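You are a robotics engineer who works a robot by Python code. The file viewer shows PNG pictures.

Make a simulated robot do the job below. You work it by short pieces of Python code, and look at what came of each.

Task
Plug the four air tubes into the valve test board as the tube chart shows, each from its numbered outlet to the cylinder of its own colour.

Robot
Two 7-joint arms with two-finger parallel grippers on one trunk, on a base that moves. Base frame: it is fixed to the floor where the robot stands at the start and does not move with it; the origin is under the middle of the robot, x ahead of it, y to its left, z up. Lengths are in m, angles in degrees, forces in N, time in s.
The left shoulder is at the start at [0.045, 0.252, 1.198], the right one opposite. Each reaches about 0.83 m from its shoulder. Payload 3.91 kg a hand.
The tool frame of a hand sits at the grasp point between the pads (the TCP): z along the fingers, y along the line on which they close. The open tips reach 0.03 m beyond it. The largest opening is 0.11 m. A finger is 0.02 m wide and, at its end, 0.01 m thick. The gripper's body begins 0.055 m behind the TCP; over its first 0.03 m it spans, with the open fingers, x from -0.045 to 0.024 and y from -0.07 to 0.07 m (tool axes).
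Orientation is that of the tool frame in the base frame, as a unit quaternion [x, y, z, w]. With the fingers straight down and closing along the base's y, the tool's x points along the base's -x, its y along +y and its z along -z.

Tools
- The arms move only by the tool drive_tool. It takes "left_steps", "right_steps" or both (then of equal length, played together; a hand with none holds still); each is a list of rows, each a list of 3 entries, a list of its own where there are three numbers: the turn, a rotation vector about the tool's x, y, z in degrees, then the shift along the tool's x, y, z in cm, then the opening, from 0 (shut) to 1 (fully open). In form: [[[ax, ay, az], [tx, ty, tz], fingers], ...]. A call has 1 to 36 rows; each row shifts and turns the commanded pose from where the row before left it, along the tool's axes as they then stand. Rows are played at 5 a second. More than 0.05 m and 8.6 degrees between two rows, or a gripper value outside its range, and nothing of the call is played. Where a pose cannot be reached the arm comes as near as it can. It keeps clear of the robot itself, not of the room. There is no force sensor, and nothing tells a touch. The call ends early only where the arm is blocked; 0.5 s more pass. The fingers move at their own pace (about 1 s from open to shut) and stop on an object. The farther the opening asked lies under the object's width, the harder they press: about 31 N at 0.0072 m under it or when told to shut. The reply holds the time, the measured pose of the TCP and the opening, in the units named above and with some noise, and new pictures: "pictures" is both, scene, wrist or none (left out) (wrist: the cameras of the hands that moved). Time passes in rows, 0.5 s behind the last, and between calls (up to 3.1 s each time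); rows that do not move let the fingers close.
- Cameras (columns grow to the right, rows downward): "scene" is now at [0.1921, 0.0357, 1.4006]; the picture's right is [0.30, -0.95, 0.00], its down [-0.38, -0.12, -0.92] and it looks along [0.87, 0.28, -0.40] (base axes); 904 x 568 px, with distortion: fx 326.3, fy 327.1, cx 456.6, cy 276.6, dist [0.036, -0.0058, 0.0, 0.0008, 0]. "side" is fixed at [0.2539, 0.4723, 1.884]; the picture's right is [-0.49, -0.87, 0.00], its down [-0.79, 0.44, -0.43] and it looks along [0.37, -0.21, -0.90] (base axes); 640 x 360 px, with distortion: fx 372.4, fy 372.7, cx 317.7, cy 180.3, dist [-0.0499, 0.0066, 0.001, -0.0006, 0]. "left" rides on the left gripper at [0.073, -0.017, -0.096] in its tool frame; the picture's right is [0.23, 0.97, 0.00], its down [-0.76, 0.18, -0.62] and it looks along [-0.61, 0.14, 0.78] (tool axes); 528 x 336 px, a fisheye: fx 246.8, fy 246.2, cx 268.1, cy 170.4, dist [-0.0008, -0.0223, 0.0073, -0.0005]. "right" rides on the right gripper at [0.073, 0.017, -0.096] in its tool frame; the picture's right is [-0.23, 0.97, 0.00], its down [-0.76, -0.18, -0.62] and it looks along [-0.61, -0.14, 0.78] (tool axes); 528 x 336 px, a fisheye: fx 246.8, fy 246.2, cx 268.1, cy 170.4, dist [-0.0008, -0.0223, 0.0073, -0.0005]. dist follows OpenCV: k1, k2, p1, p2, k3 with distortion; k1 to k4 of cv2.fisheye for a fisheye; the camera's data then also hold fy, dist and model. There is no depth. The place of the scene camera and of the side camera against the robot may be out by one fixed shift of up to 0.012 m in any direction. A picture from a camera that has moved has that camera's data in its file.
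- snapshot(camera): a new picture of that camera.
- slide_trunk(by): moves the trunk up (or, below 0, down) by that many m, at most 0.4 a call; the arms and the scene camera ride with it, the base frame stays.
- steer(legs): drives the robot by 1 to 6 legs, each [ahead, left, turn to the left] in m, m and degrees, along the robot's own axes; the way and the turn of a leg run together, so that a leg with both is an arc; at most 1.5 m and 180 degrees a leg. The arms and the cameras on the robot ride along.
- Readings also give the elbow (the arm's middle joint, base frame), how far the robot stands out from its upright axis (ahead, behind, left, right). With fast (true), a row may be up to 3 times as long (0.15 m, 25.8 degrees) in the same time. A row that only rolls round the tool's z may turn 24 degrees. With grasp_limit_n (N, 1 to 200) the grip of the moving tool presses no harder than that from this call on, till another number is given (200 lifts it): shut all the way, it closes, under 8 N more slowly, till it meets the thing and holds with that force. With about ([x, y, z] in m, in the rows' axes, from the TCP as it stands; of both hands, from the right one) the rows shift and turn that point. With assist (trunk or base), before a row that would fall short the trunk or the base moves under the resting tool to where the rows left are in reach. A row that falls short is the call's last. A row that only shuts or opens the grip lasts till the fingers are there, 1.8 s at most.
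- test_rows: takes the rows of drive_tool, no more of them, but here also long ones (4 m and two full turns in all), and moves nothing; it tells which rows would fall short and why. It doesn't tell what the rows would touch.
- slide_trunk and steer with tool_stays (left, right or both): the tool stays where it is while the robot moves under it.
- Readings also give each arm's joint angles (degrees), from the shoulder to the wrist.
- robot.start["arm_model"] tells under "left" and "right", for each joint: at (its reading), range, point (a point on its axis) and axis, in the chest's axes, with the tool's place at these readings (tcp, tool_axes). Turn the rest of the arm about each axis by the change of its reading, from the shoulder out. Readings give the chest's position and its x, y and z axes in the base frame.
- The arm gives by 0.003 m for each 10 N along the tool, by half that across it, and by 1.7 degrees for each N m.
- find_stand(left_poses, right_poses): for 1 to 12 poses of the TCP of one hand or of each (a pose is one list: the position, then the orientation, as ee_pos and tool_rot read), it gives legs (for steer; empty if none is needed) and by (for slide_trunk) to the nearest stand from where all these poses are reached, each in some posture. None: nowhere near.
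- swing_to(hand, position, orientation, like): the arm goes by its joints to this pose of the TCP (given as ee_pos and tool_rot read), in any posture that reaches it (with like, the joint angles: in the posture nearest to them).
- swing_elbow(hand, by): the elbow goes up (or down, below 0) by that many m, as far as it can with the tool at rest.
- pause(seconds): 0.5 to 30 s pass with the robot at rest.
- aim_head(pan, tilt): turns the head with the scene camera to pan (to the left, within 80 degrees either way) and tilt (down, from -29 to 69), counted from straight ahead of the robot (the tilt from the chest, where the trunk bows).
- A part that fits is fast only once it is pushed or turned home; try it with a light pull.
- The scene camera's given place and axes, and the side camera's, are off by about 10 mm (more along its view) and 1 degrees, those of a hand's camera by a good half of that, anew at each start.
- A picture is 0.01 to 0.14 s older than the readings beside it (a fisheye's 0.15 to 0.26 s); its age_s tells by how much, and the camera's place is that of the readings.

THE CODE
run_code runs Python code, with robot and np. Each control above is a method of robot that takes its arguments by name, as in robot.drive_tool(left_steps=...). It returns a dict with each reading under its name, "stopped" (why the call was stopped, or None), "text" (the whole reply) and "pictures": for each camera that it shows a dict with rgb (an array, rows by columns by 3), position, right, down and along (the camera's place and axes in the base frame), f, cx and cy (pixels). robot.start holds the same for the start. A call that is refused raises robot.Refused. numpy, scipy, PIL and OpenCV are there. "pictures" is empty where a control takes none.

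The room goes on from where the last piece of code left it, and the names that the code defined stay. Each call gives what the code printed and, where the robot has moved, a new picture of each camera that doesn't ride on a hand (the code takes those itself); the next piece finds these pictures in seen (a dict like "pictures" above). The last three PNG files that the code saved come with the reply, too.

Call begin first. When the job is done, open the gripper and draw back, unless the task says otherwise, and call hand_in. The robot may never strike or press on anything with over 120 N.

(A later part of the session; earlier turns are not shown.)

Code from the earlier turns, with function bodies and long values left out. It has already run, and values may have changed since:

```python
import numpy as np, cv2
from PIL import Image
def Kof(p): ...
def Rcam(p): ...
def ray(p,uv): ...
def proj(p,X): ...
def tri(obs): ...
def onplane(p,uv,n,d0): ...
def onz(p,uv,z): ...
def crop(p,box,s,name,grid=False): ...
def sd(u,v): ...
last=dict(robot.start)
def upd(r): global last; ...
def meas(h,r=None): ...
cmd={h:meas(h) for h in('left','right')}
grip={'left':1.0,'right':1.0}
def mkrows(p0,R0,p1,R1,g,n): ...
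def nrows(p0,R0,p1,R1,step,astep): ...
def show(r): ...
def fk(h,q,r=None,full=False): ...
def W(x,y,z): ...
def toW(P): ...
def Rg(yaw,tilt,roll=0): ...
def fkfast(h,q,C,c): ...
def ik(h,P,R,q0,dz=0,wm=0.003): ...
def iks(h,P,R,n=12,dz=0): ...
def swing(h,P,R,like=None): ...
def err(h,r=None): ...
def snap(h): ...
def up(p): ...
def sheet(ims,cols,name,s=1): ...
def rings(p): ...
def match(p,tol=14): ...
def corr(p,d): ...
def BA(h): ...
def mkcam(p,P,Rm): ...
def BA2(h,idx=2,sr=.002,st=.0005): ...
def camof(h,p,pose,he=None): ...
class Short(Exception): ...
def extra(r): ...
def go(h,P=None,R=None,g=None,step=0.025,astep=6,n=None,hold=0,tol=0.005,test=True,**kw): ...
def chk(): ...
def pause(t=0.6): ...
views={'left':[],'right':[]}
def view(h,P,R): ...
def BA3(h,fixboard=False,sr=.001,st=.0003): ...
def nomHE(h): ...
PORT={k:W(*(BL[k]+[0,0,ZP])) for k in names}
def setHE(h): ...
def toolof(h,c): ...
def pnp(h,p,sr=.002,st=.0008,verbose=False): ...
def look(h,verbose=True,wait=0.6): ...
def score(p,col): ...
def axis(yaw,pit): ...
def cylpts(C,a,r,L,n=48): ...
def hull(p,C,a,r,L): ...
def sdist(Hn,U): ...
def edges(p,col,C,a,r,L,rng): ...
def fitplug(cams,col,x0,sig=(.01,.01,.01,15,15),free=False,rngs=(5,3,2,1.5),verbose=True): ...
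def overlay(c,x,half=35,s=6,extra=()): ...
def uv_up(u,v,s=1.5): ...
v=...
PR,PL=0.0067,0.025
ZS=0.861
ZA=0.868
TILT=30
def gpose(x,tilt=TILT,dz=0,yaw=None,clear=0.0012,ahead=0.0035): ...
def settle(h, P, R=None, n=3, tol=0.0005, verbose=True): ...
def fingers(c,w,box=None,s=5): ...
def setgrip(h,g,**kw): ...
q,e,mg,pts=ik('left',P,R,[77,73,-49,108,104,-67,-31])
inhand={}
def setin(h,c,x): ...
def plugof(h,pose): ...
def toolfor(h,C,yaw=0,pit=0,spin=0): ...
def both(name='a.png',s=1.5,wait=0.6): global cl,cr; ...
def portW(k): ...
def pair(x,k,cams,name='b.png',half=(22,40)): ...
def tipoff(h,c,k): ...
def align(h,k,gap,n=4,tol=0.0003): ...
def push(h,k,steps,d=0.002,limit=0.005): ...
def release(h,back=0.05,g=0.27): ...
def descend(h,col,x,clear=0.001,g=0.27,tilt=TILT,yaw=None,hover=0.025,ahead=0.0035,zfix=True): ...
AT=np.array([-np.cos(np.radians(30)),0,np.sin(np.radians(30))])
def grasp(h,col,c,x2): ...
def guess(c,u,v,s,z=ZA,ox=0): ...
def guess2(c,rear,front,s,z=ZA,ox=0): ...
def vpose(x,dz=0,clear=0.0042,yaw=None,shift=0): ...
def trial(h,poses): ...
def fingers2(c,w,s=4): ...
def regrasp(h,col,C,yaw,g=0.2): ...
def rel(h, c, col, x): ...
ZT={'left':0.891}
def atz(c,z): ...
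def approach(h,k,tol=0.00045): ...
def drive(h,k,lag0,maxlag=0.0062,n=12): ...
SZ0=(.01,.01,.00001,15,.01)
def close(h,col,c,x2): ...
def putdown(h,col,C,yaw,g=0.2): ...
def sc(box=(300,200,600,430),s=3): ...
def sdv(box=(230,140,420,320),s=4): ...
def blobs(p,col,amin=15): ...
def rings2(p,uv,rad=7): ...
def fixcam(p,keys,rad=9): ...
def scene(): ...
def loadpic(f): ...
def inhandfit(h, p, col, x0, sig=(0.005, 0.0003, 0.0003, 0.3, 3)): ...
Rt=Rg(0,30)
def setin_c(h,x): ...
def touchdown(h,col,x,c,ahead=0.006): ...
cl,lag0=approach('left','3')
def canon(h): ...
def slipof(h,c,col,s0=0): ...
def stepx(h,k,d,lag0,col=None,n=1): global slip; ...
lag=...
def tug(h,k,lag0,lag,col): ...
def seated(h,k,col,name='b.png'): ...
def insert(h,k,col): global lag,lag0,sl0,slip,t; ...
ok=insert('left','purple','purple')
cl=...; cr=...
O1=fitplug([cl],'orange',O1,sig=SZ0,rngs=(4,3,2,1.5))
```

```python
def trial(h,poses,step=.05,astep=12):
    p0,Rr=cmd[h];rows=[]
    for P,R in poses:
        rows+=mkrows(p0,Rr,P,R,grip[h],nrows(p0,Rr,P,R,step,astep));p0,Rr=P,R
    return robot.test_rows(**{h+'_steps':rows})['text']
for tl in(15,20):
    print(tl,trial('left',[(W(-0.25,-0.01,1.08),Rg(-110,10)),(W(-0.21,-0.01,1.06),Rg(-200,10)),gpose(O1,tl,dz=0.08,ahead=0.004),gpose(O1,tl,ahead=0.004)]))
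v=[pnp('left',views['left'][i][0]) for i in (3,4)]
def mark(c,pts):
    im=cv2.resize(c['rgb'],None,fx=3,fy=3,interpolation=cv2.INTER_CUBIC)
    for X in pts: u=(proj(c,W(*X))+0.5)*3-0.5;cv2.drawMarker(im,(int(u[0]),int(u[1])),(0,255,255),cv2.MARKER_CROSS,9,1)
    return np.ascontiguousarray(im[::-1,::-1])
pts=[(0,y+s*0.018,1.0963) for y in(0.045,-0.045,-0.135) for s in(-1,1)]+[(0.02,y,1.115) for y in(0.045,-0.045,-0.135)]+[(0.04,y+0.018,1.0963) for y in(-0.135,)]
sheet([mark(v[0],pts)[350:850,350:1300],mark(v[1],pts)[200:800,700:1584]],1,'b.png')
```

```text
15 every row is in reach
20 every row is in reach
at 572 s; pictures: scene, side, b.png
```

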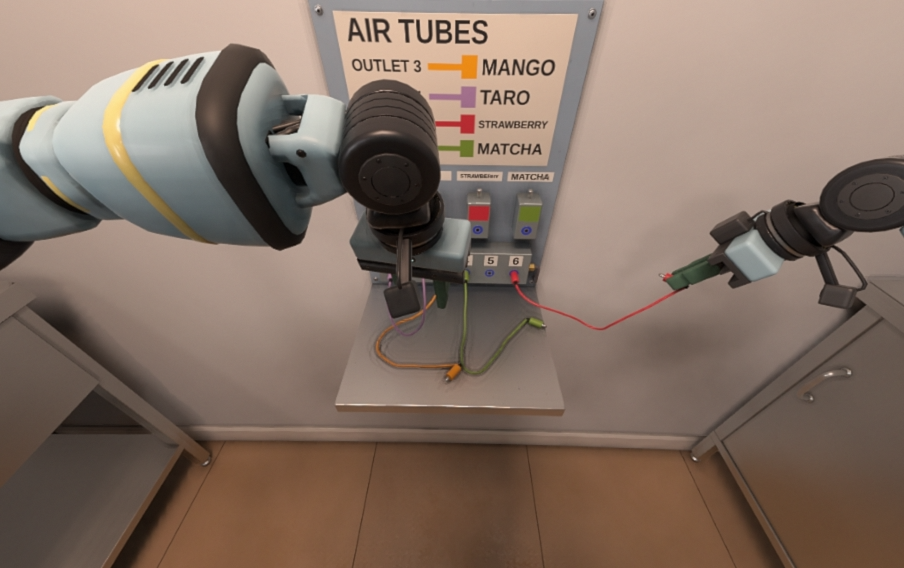

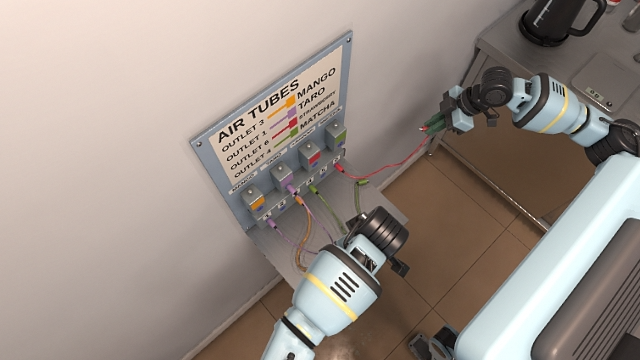

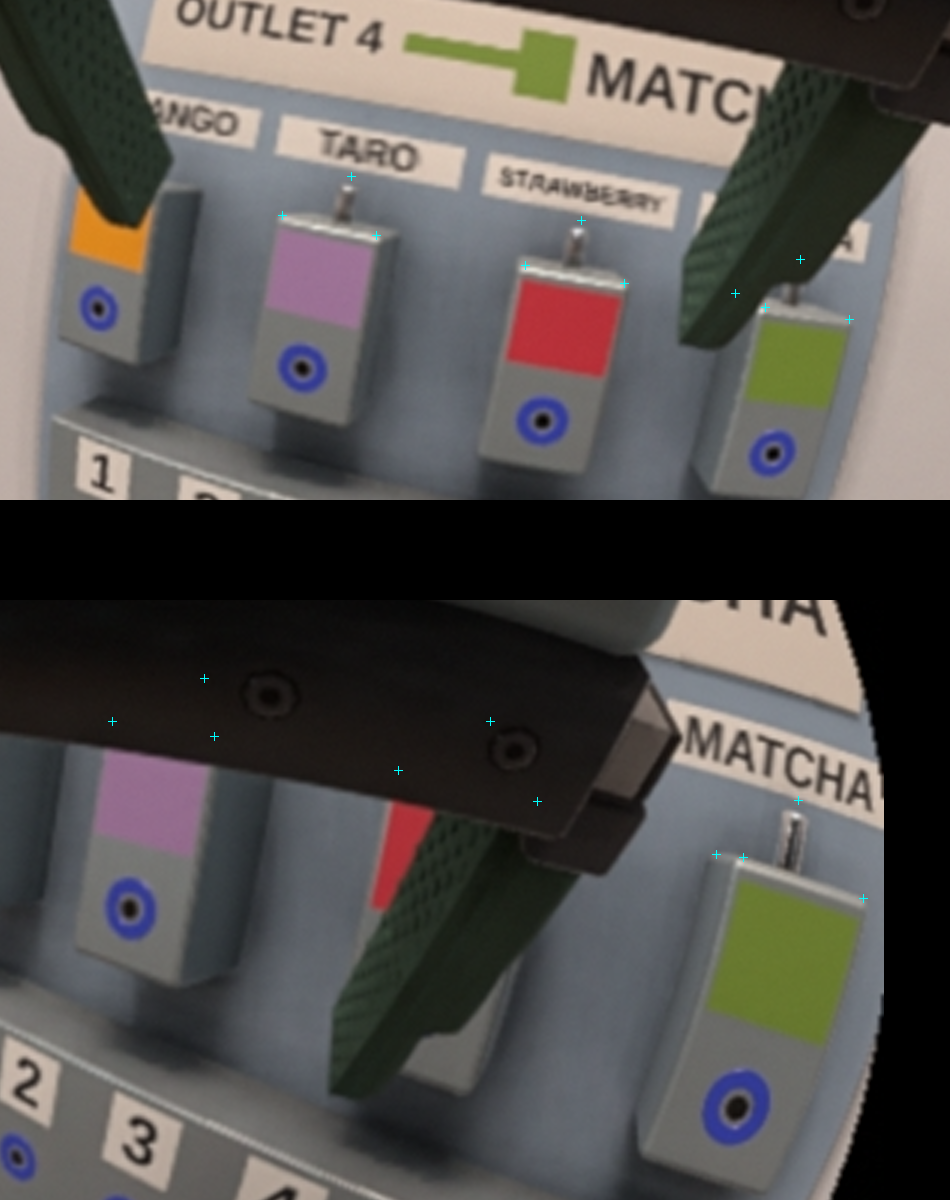

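```python
def gpose(x,tilt=None,dz=0,yaw=None,clear=0.0012,ahead=0.0035):
    tilt=TILT if tilt is None else tilt
    t=np.radians(tilt);yaw=x[3] if yaw is None else yaw
    fwd=0.03*np.sin(t)+0.01*np.cos(t)+ahead-PL/2; low=0.03*np.cos(t)+0.01*abs(np.sin(t))
    C=W(x[0],x[1],0)-axis(yaw,0)*fwd; C[2]=ZS+clear+low+dz
    return C,Rg(yaw,tilt)
def set_tilt(tl):
    global TILT,AT,Rt
    TILT=tl;t=np.radians(tl);AT=np.array([-np.cos(t),0,np.sin(t)]);Rt=Rg(0,tl)
    for h in('left','right'): ZT[h]=ZS+0.03*np.cos(t)+0.01*np.sin(t)-0.0027*(np.cos(t)+np.sin(t)-1)
    print(ZT)
def inhandfit(h,p,col,x0,sig=(.005,.0003,.0003,.3,3)):
    c=camof(h,{k:v for k,v in p.items() if not k.startswith('_s')},(W(0,0,1),Rt))
    x=fitplug([c],col,np.array(x0)+[0,0,1,0,0],sig=sig,rngs=(3,2,1.5),verbose=False)
    return x-[0,0,1,0,0],c
set_tilt(20)
go('left',W(-0.24,-0.01,1.09),Rg(-110,10),g=0.22)
go('left',W(-0.21,-0.02,1.06),Rg(-200,10))
go('left',*gpose(O1,dz=0.09,ahead=0.0045),step=0.015)
go('left',*gpose(O1,dz=0.03,ahead=0.0045),step=0.012);show(last)
c=look('left');O1=fitplug([c],'orange',O1,sig=SZ0,rngs=(4,3,2,1.5));cr=look('right',wait=0);sheet([up(c),up(cr)],2,'a.png',1.8)
```

```text
{'left': np.float64(0.8918503555937327), 'right': np.float64(0.8918503555937327)}
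stopped: None
left [0.4671, 0.2592, 0.9245] [0.964, -0.197, -0.173, -0.034] w 0.0245 q [100.8, -5.1, -93.0, 50.9, 91.7, -101.5, -159.0] el [0.2879, 0.4199, 1.1446]
right [0.5915, -0.0687, 1.0555] [-0.464, 0.847, 0.126, 0.228] w 0.0126 q [96.8, 65.2, -69.2, 95.6, 93.7, -70.3, -16.2] el [0.2945, -0.3304, 1.1696]
look left [] rms None tool-cmd [-1.   0.9  0.3] [-0.03  0.2  -0.08] meas-cmd [-2.9  0.4  1. ]
orange C [-0.1897 -0.0057  0.868 ] yaw -216.9 pit 0.0  n [84] rms 0.34
look right [] rms None tool-cmd [-0.1 -0.4  1.1] [ 0.17 -0.12 -0.2 ] meas-cmd [-0.4  0.9  1.1]
at 584 s; pictures: scene, side, a.png
```

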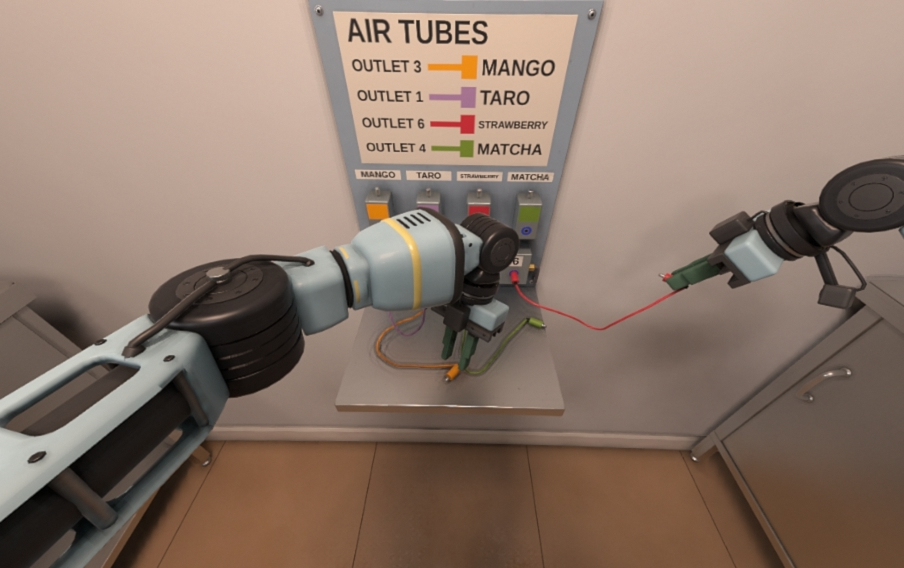

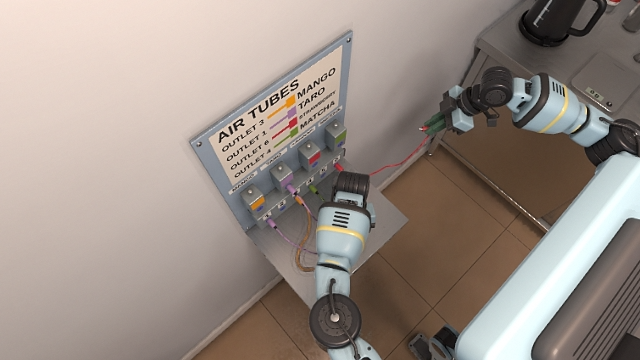

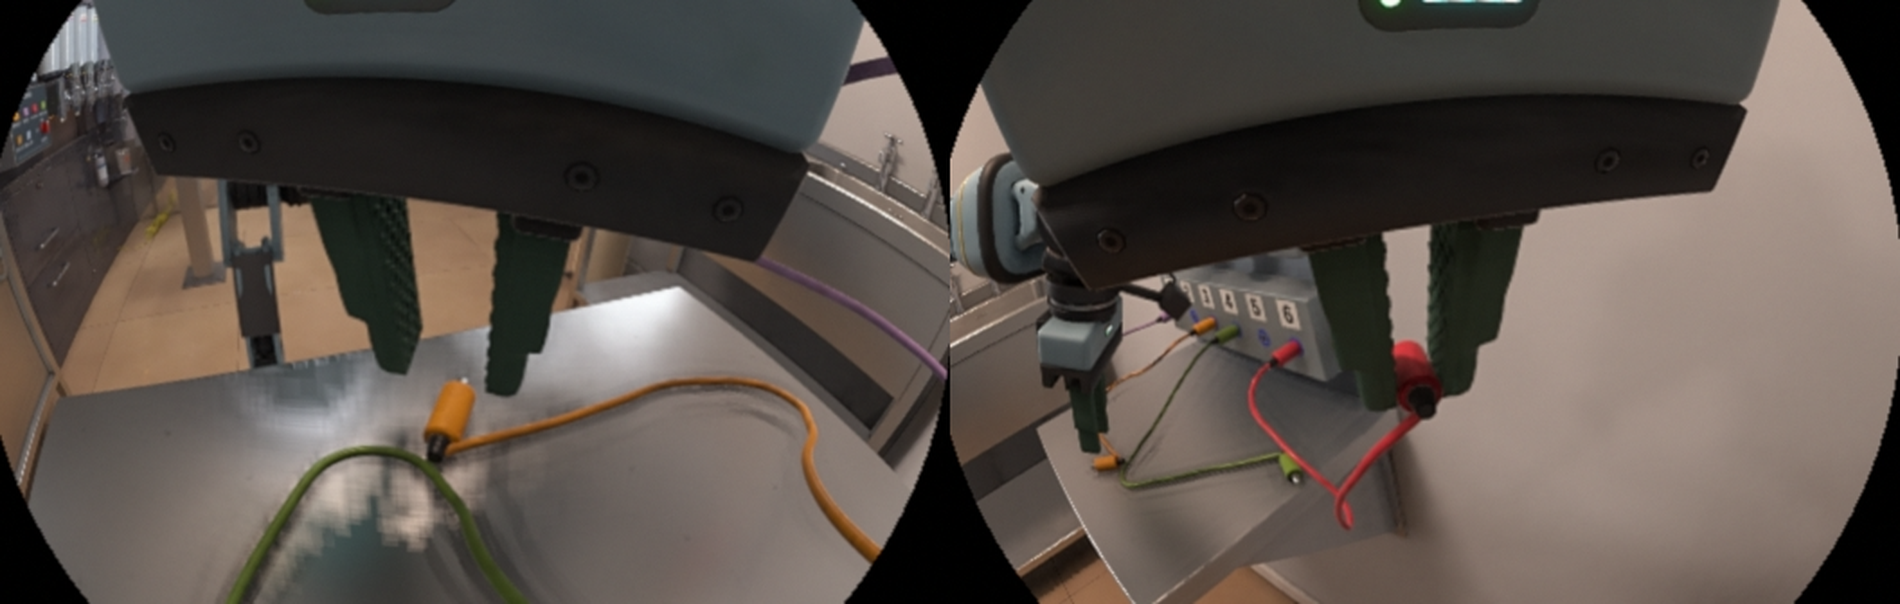

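```python
c,x2=descend('left','orange',O1,clear=0.0012,g=0.21,tilt=20,ahead=-0.008,hover=0.025)
f1=fingers2(c,last['left_width'],4)
setin('left',c,x2);inhand['left']=(np.array([inhand['left'][0][0],0.0012,inhand['left'][0][2]]),AT.copy())
Image.fromarray(f1).save('b.png')
```

```text
look left [] rms None tool-cmd [-1.4  0.   1.1] [0.04 0.2  0.08] meas-cmd [-3.4 -0.5 -0.6]
orange C [-0.1909 -0.0056  0.8683] yaw -217.5 pit 0.1  n [88] rms 0.10
 settle [ 1.1 -1.4 -0.4] 0
 settle [-0.3  0.7 -0.6] 0
 settle [-1.  -2.3  0.3] 0
orange C [-0.1894 -0.0051  0.8684] yaw -218.2 pit 1.2  n [104] rms 0.23
inhand left [10.91  1.04 22.79] [-0.946 -0.014  0.325]
at 589 s; pictures: scene, side, b.png
```

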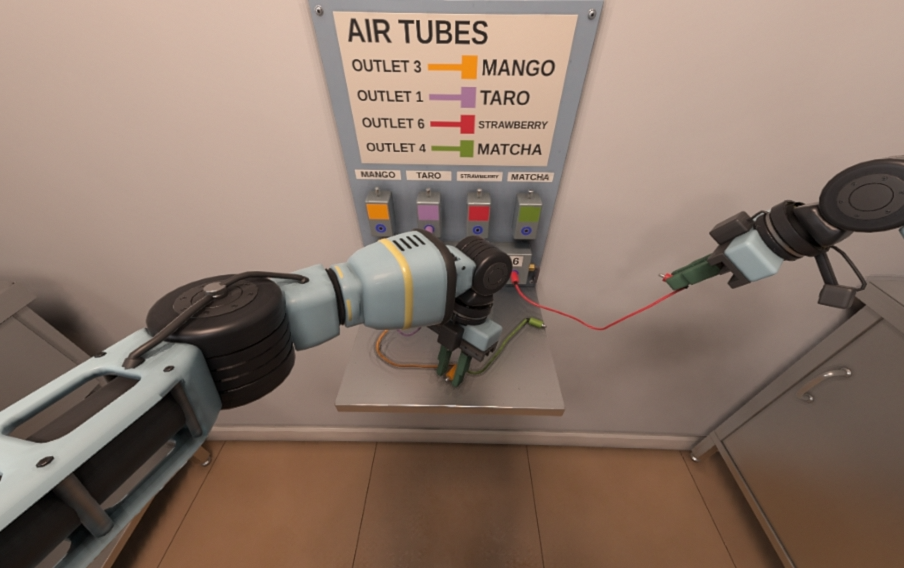

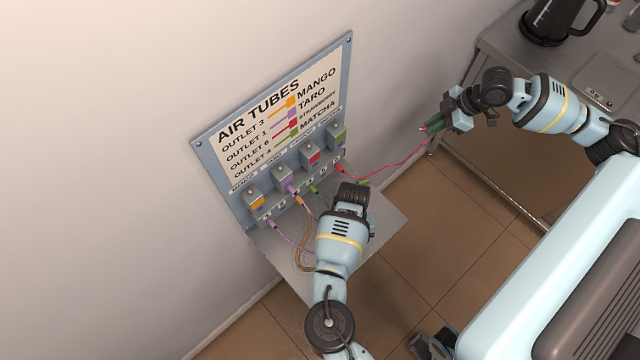

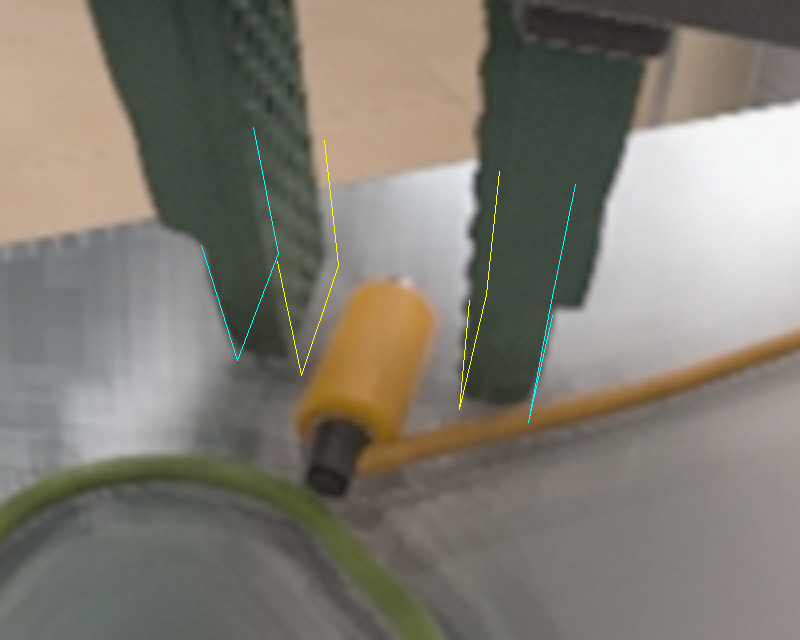

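```python
setgrip('left',0.0,grasp_limit_n=10)
go('left',cmd['left'][0]+[0,0,0.003],n=1)
go('left',*toolfor('left',[-0.205,0.0,ZA+0.004],-186),step=0.006,astep=4)
c,x=putdown('left','orange',[-0.205,0.0],-186,g=0.19)
setgrip('left',0.19,grasp_limit_n=200)
c=look('left');cr=look('right',wait=0);sheet([up(c),up(cr)],2,'a.png',1.8);Image.fromarray(fingers2(c,last['left_width'],4)).save('b.png')
```

```text
left width 0.0132 
left width 0.0212 
orange C [-0.2085  0.0006  0.8683] yaw 170.6 pit 0.0  n [105] rms 0.22
left width 0.0212 
look left [] rms None tool-cmd [-2.3  2.7  0.2] [0.16 0.26 0.03] meas-cmd [-4.8 -0.1 -0.2]
look right [] rms None tool-cmd [-0.1 -0.4  1.1] [ 0.17 -0.12 -0.21] meas-cmd [-0.5  0.9  1.1]
at 597 s; pictures: scene, side, a.png, b.png
```

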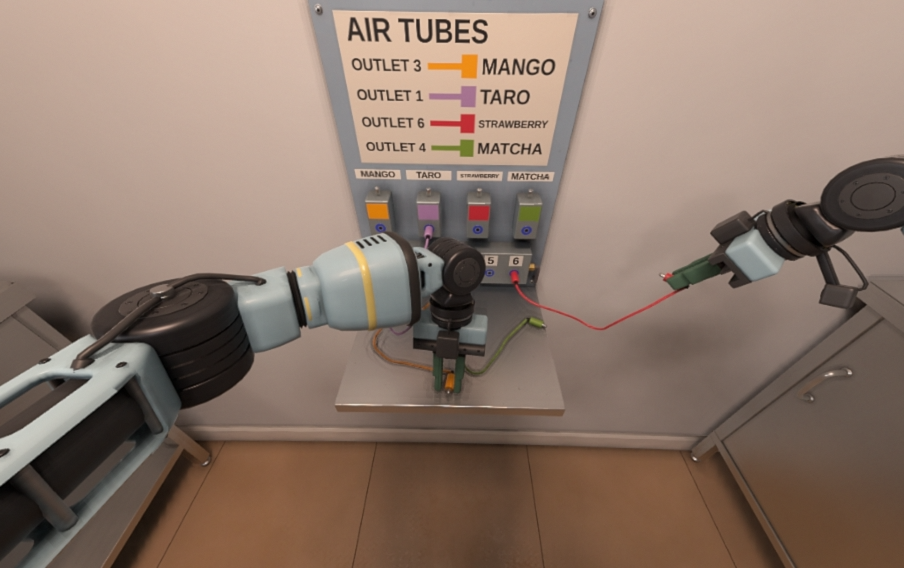

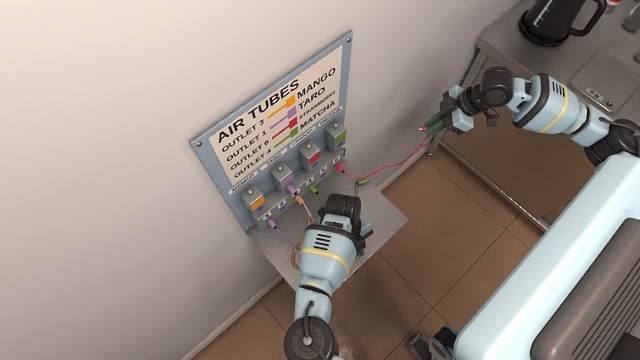

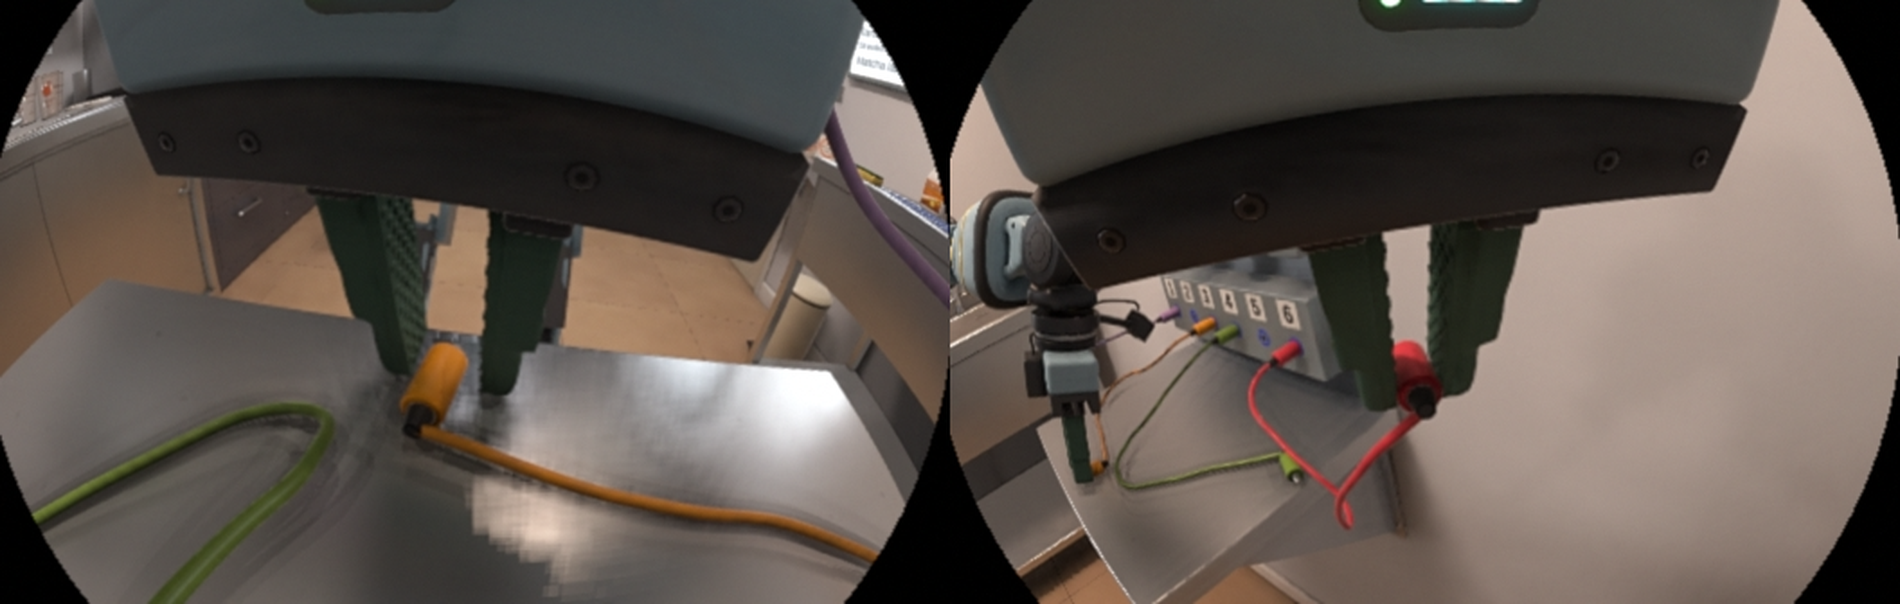

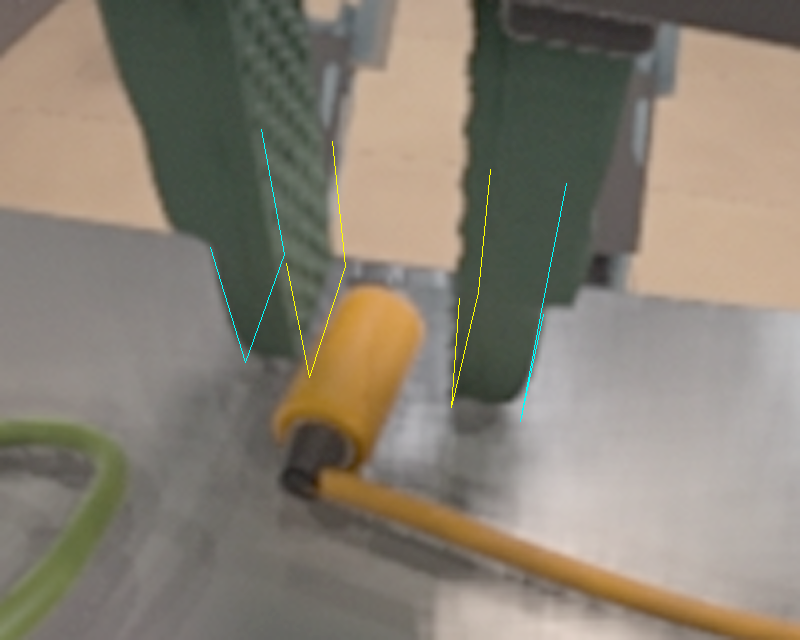

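```python
x=fitplug([c],'orange',x,sig=SZ0,rngs=(4,3,2,1.5));setin('left',c,x);cn=canon('left');print(cn*1000)
P=cmd['left'][0]+axis(-186,0)*(cn[0]-0.012);go('left',P,step=0.004)
P=cmd['left'][0].copy();P[2]=ZT['left']-0.0017;go('left',P,step=0.003)
c=atz(look('left'),ZT['left']);x2=fitplug([c],'orange',x,sig=SZ0,rngs=(4,3,2,1.5));setin('left',c,x2);print(canon('left')*1000)
f1=fingers2(c,last['left_width'],4)
c1,x3=close('left','orange',c,x2);print(canon('left')*1000)
sheet([f1,overlay(c1,x3,40,8)],2,'b.png')
```

```text
orange C [-0.2086  0.0006  0.8683] yaw 170.6 pit 0.0  n [105] rms 0.19
inhand left [10.83  3.55 25.42] [-0.936 -0.06   0.346]
[ -1.4787   3.5495 -27.5874   0.       0.    ]
look left [] rms None tool-cmd [-2.4  2.   0.7] [0.11 0.35 0.15] meas-cmd [-4.3  0.6  0.7]
orange C [-0.2102 -0.0006  0.8683] yaw 170.6 pit 0.0  n [93] rms 0.25
inhand left [-4.47  4.06 26.77] [-0.936 -0.062  0.347]
[ 13.3564   4.0586 -23.6261   0.       0.    ]
left width 0.0124 
orange C [-0.2098  0.002   0.8683] yaw 173.5 pit 0.4  n [56] rms 0.31
inhand left [-4.47  1.3  26.77] [-0.94  -0.01   0.342]
[ 13.3594   1.2959 -23.6307   0.       0.    ]
at 601 s; pictures: scene, side, b.png
```

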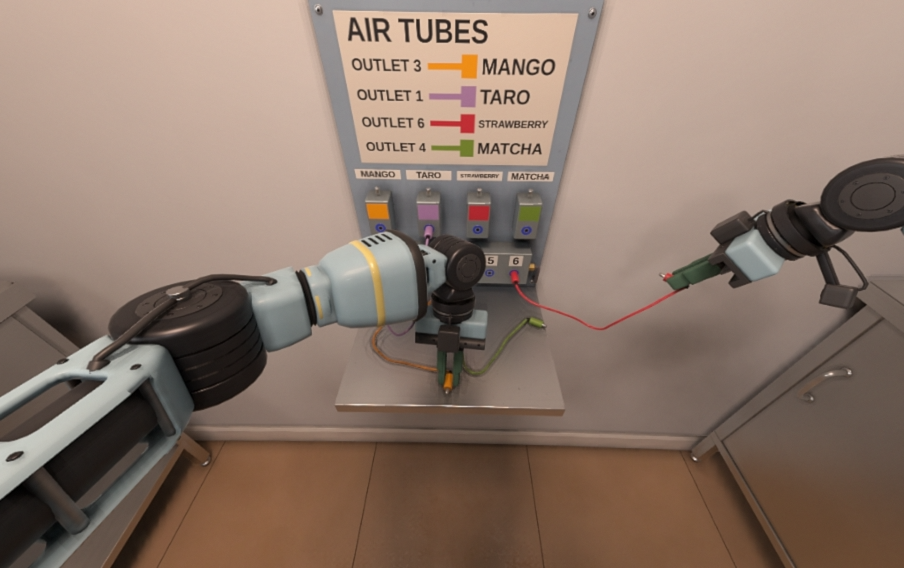

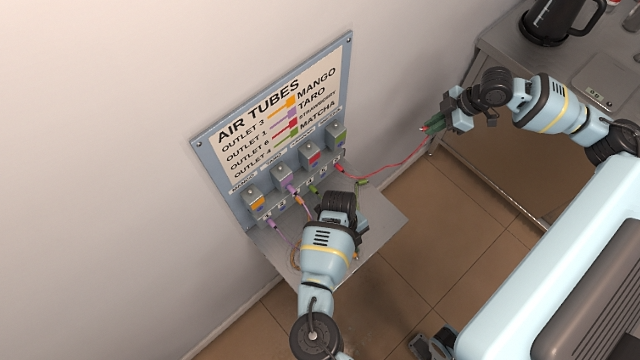

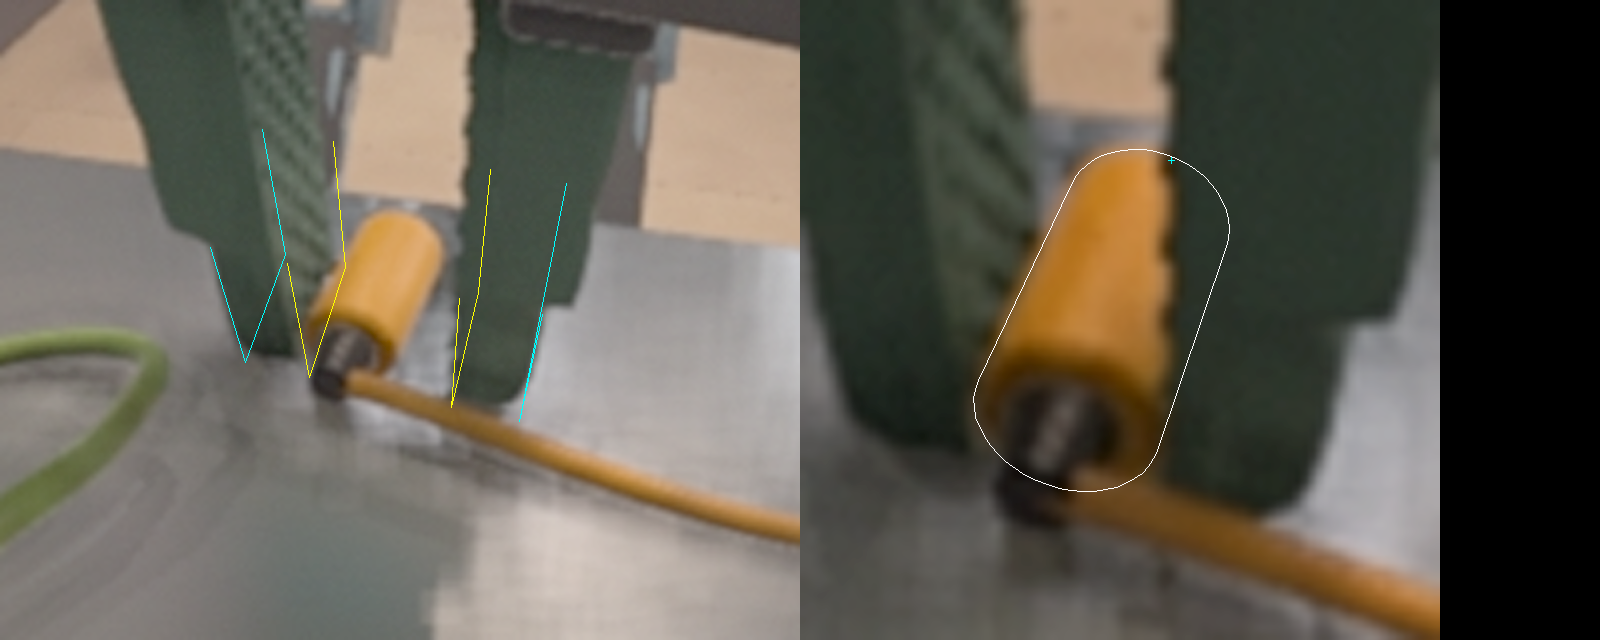

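```python
way=[toolfor('left',[-0.22,0.0,0.89],-186),toolfor('left',[-0.28,0.0,0.93],-186),toolfor('left',[-0.28,0.04,0.93],-90),toolfor('left',[-0.25,0.17,0.93],-50),toolfor('left',[-0.15,0.21,0.99],-30),toolfor('left',[-0.075,0.16,1.05],-10)]
print(trial('left',way))
ims=[]
for i,w in enumerate(way[:4]):
    go('left',*w,step=0.012,astep=5)
    if i>=2: pause(0.5);ims.append(sc((260,170,600,450),2.5))
sheet(ims,2,'b.png');cr=look('right',wait=0);crop(up(cr),(0,110,250,300),3.5,'a.png')
```

```text
every row is in reach
look right [] rms None tool-cmd [-0.1 -0.4  1.1] [ 0.16 -0.12 -0.21] meas-cmd [-0.4  0.8  1.1]
at 612 s; pictures: scene, side, b.png, a.png
```

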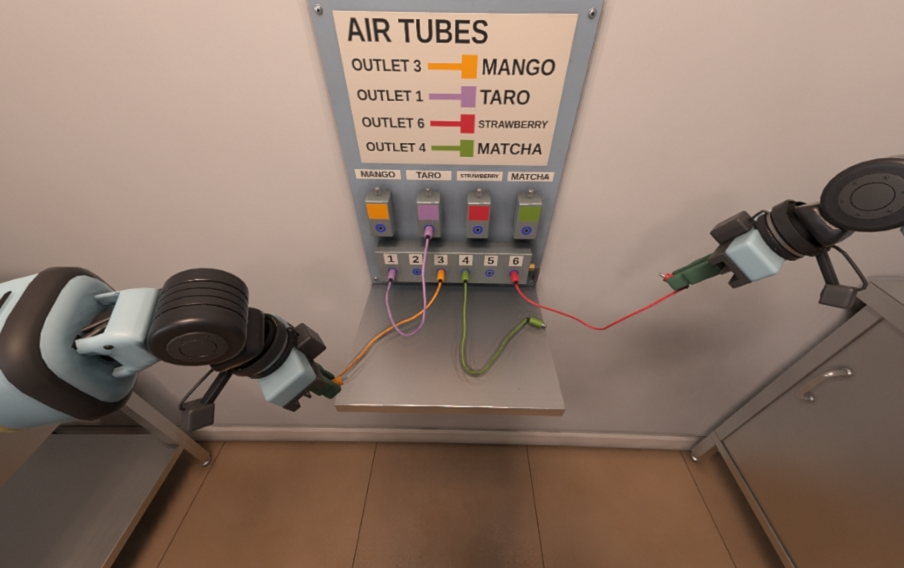

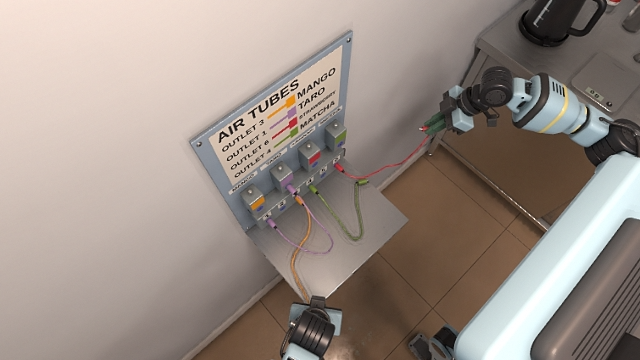

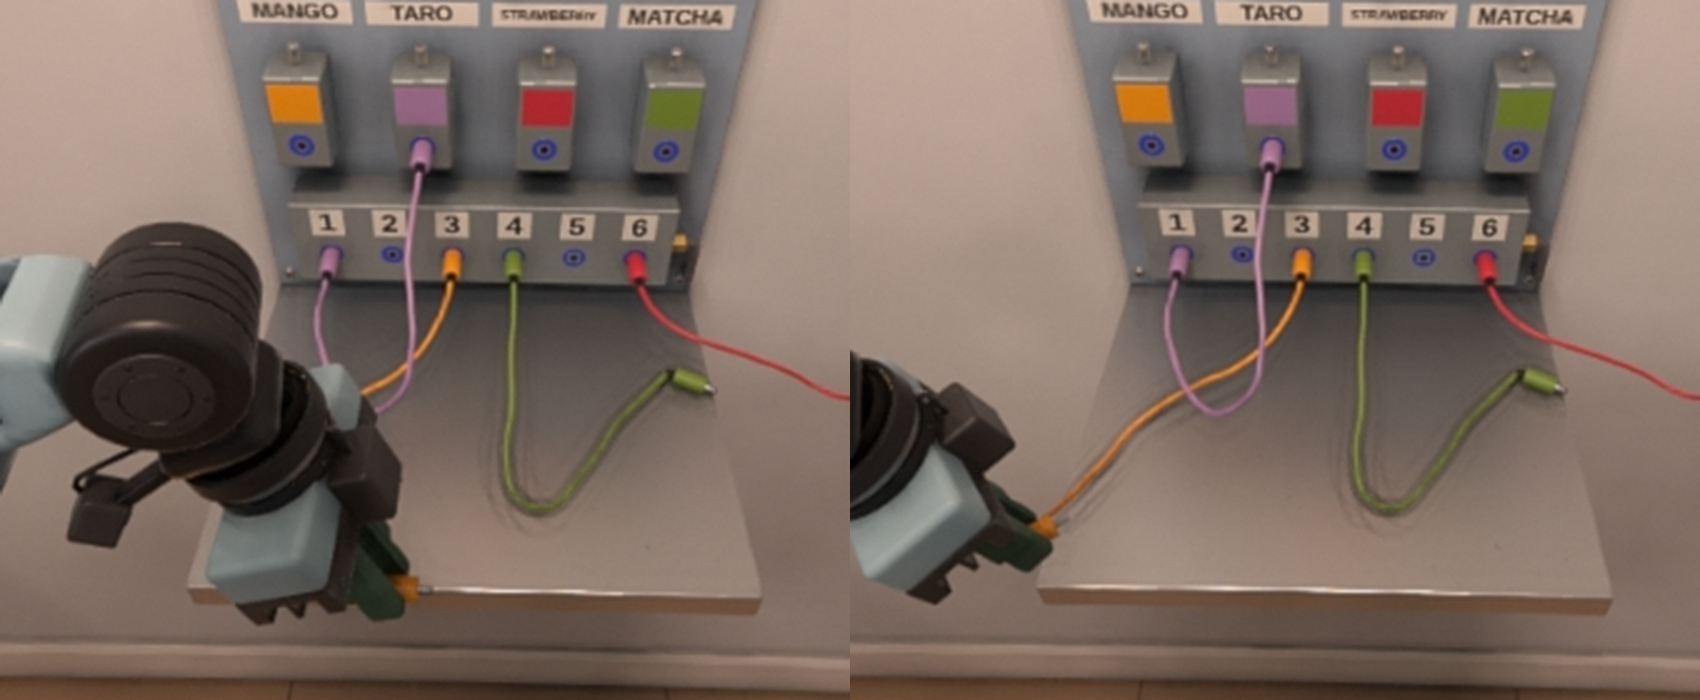

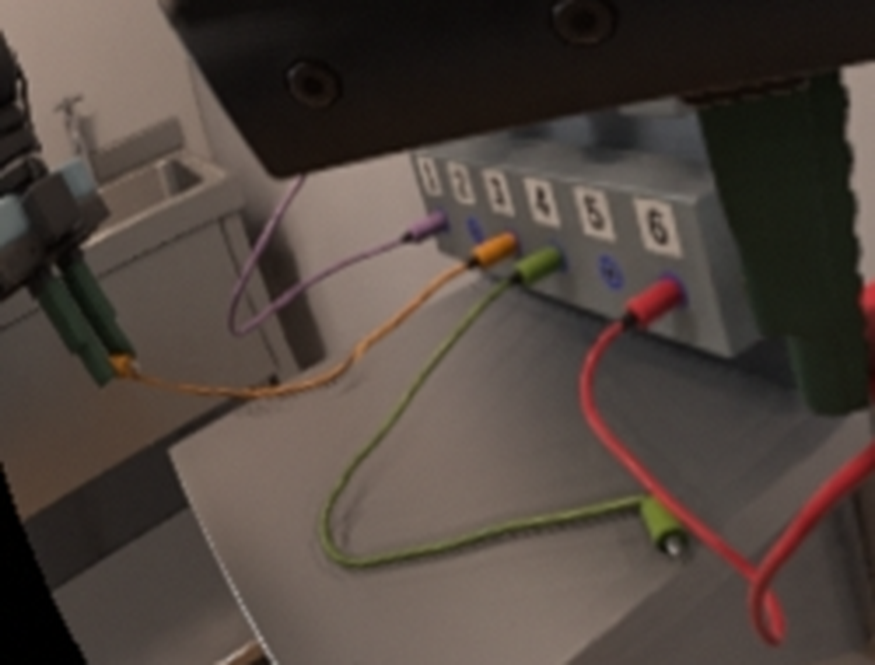

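```python
for w in way[4:]: go('left',*w,step=0.012,astep=5)
go('left',*toolfor('left',portW('orange')+[-0.038,0,0],0),step=0.01)
cl=look('left');i2=sc((260,150,600,430),2.5);sheet([i2,overlay(cl,plugof('left',cl['tool']),35,10,extra=[PORT['orange']])],2,'b.png');sheet([up(cl)],1,'a.png',2)
```

```text
look left ['red', 'green', '2'] rms 0.01 tool-cmd [-3.5 -0.1 -0.2] [ 0.14  0.38 -0.38] meas-cmd [-3.7 -1.2 -1.3]
at 619 s; pictures: scene, side, b.png, a.png
```

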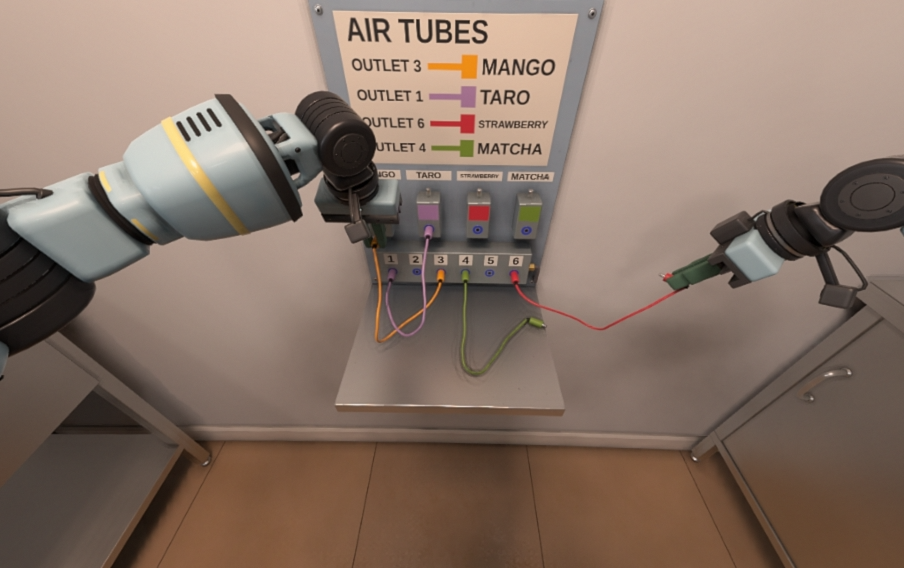

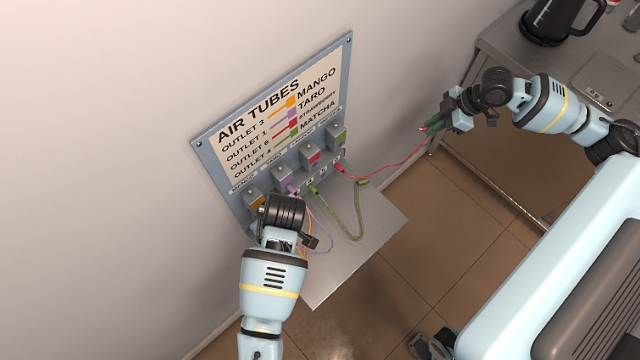

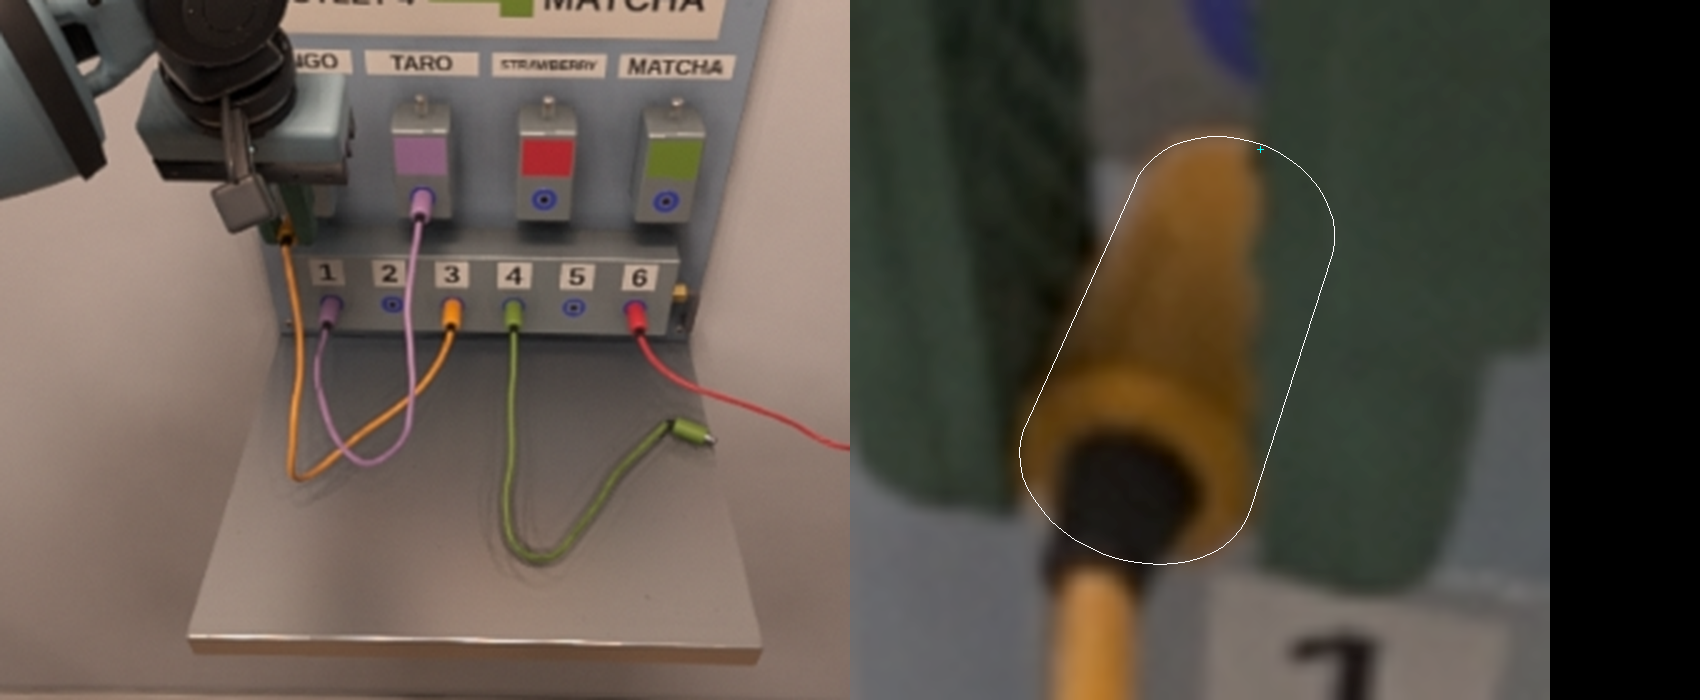

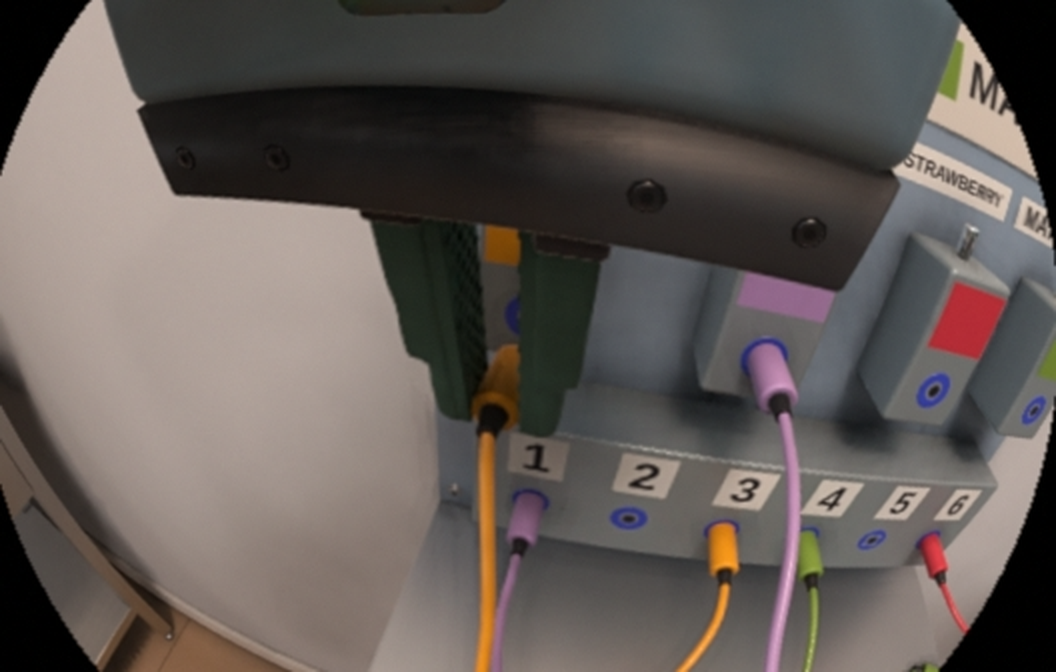

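```python
ok=insert('left','orange','orange');print(ok)
```

```text
appr tip [-20.04  -0.19  -0.44] ang [-0.37 -0.38] rings 3
 appr tip [-14.94  -0.25   0.72] ang [-0.41 -0.43] rings 3
 appr tip [-9.94  0.25  0.68] ang [-0.39 -0.38] rings 2
 appr tip [-3.44 -0.32 -0.19] ang [-0.49 -0.51] rings 2
 appr tip [-2.65 -0.27 -0.2 ] ang [-0.41 -0.45] rings 2
slip base -0.33
in-hand fit [ 13.11   1.3  -23.7 ] [-0.2  0.6] model [ 13.36   1.3  -23.63]
 step 2.1 tip [-0.46 -0.19 -0.1 ] lag [ 0.16 -0.1  -0.12] ang [-0.46 -0.49] 2 slip 0.25 w 0.0124
 step 2.1 tip [1.38 0.33 0.09] lag [ 0.45 -0.59 -0.37] ang [-0.4  -0.66] 2 slip 0.28 w 0.0124
 step 11.0 tip [ 8.92  0.28 -0.05] lag [ 3.67 -0.54 -0.35] ang [-0.39 -0.98] 2 slip 0.08 w 0.0124
True
at 628 s; pictures: scene, side, c.png
```

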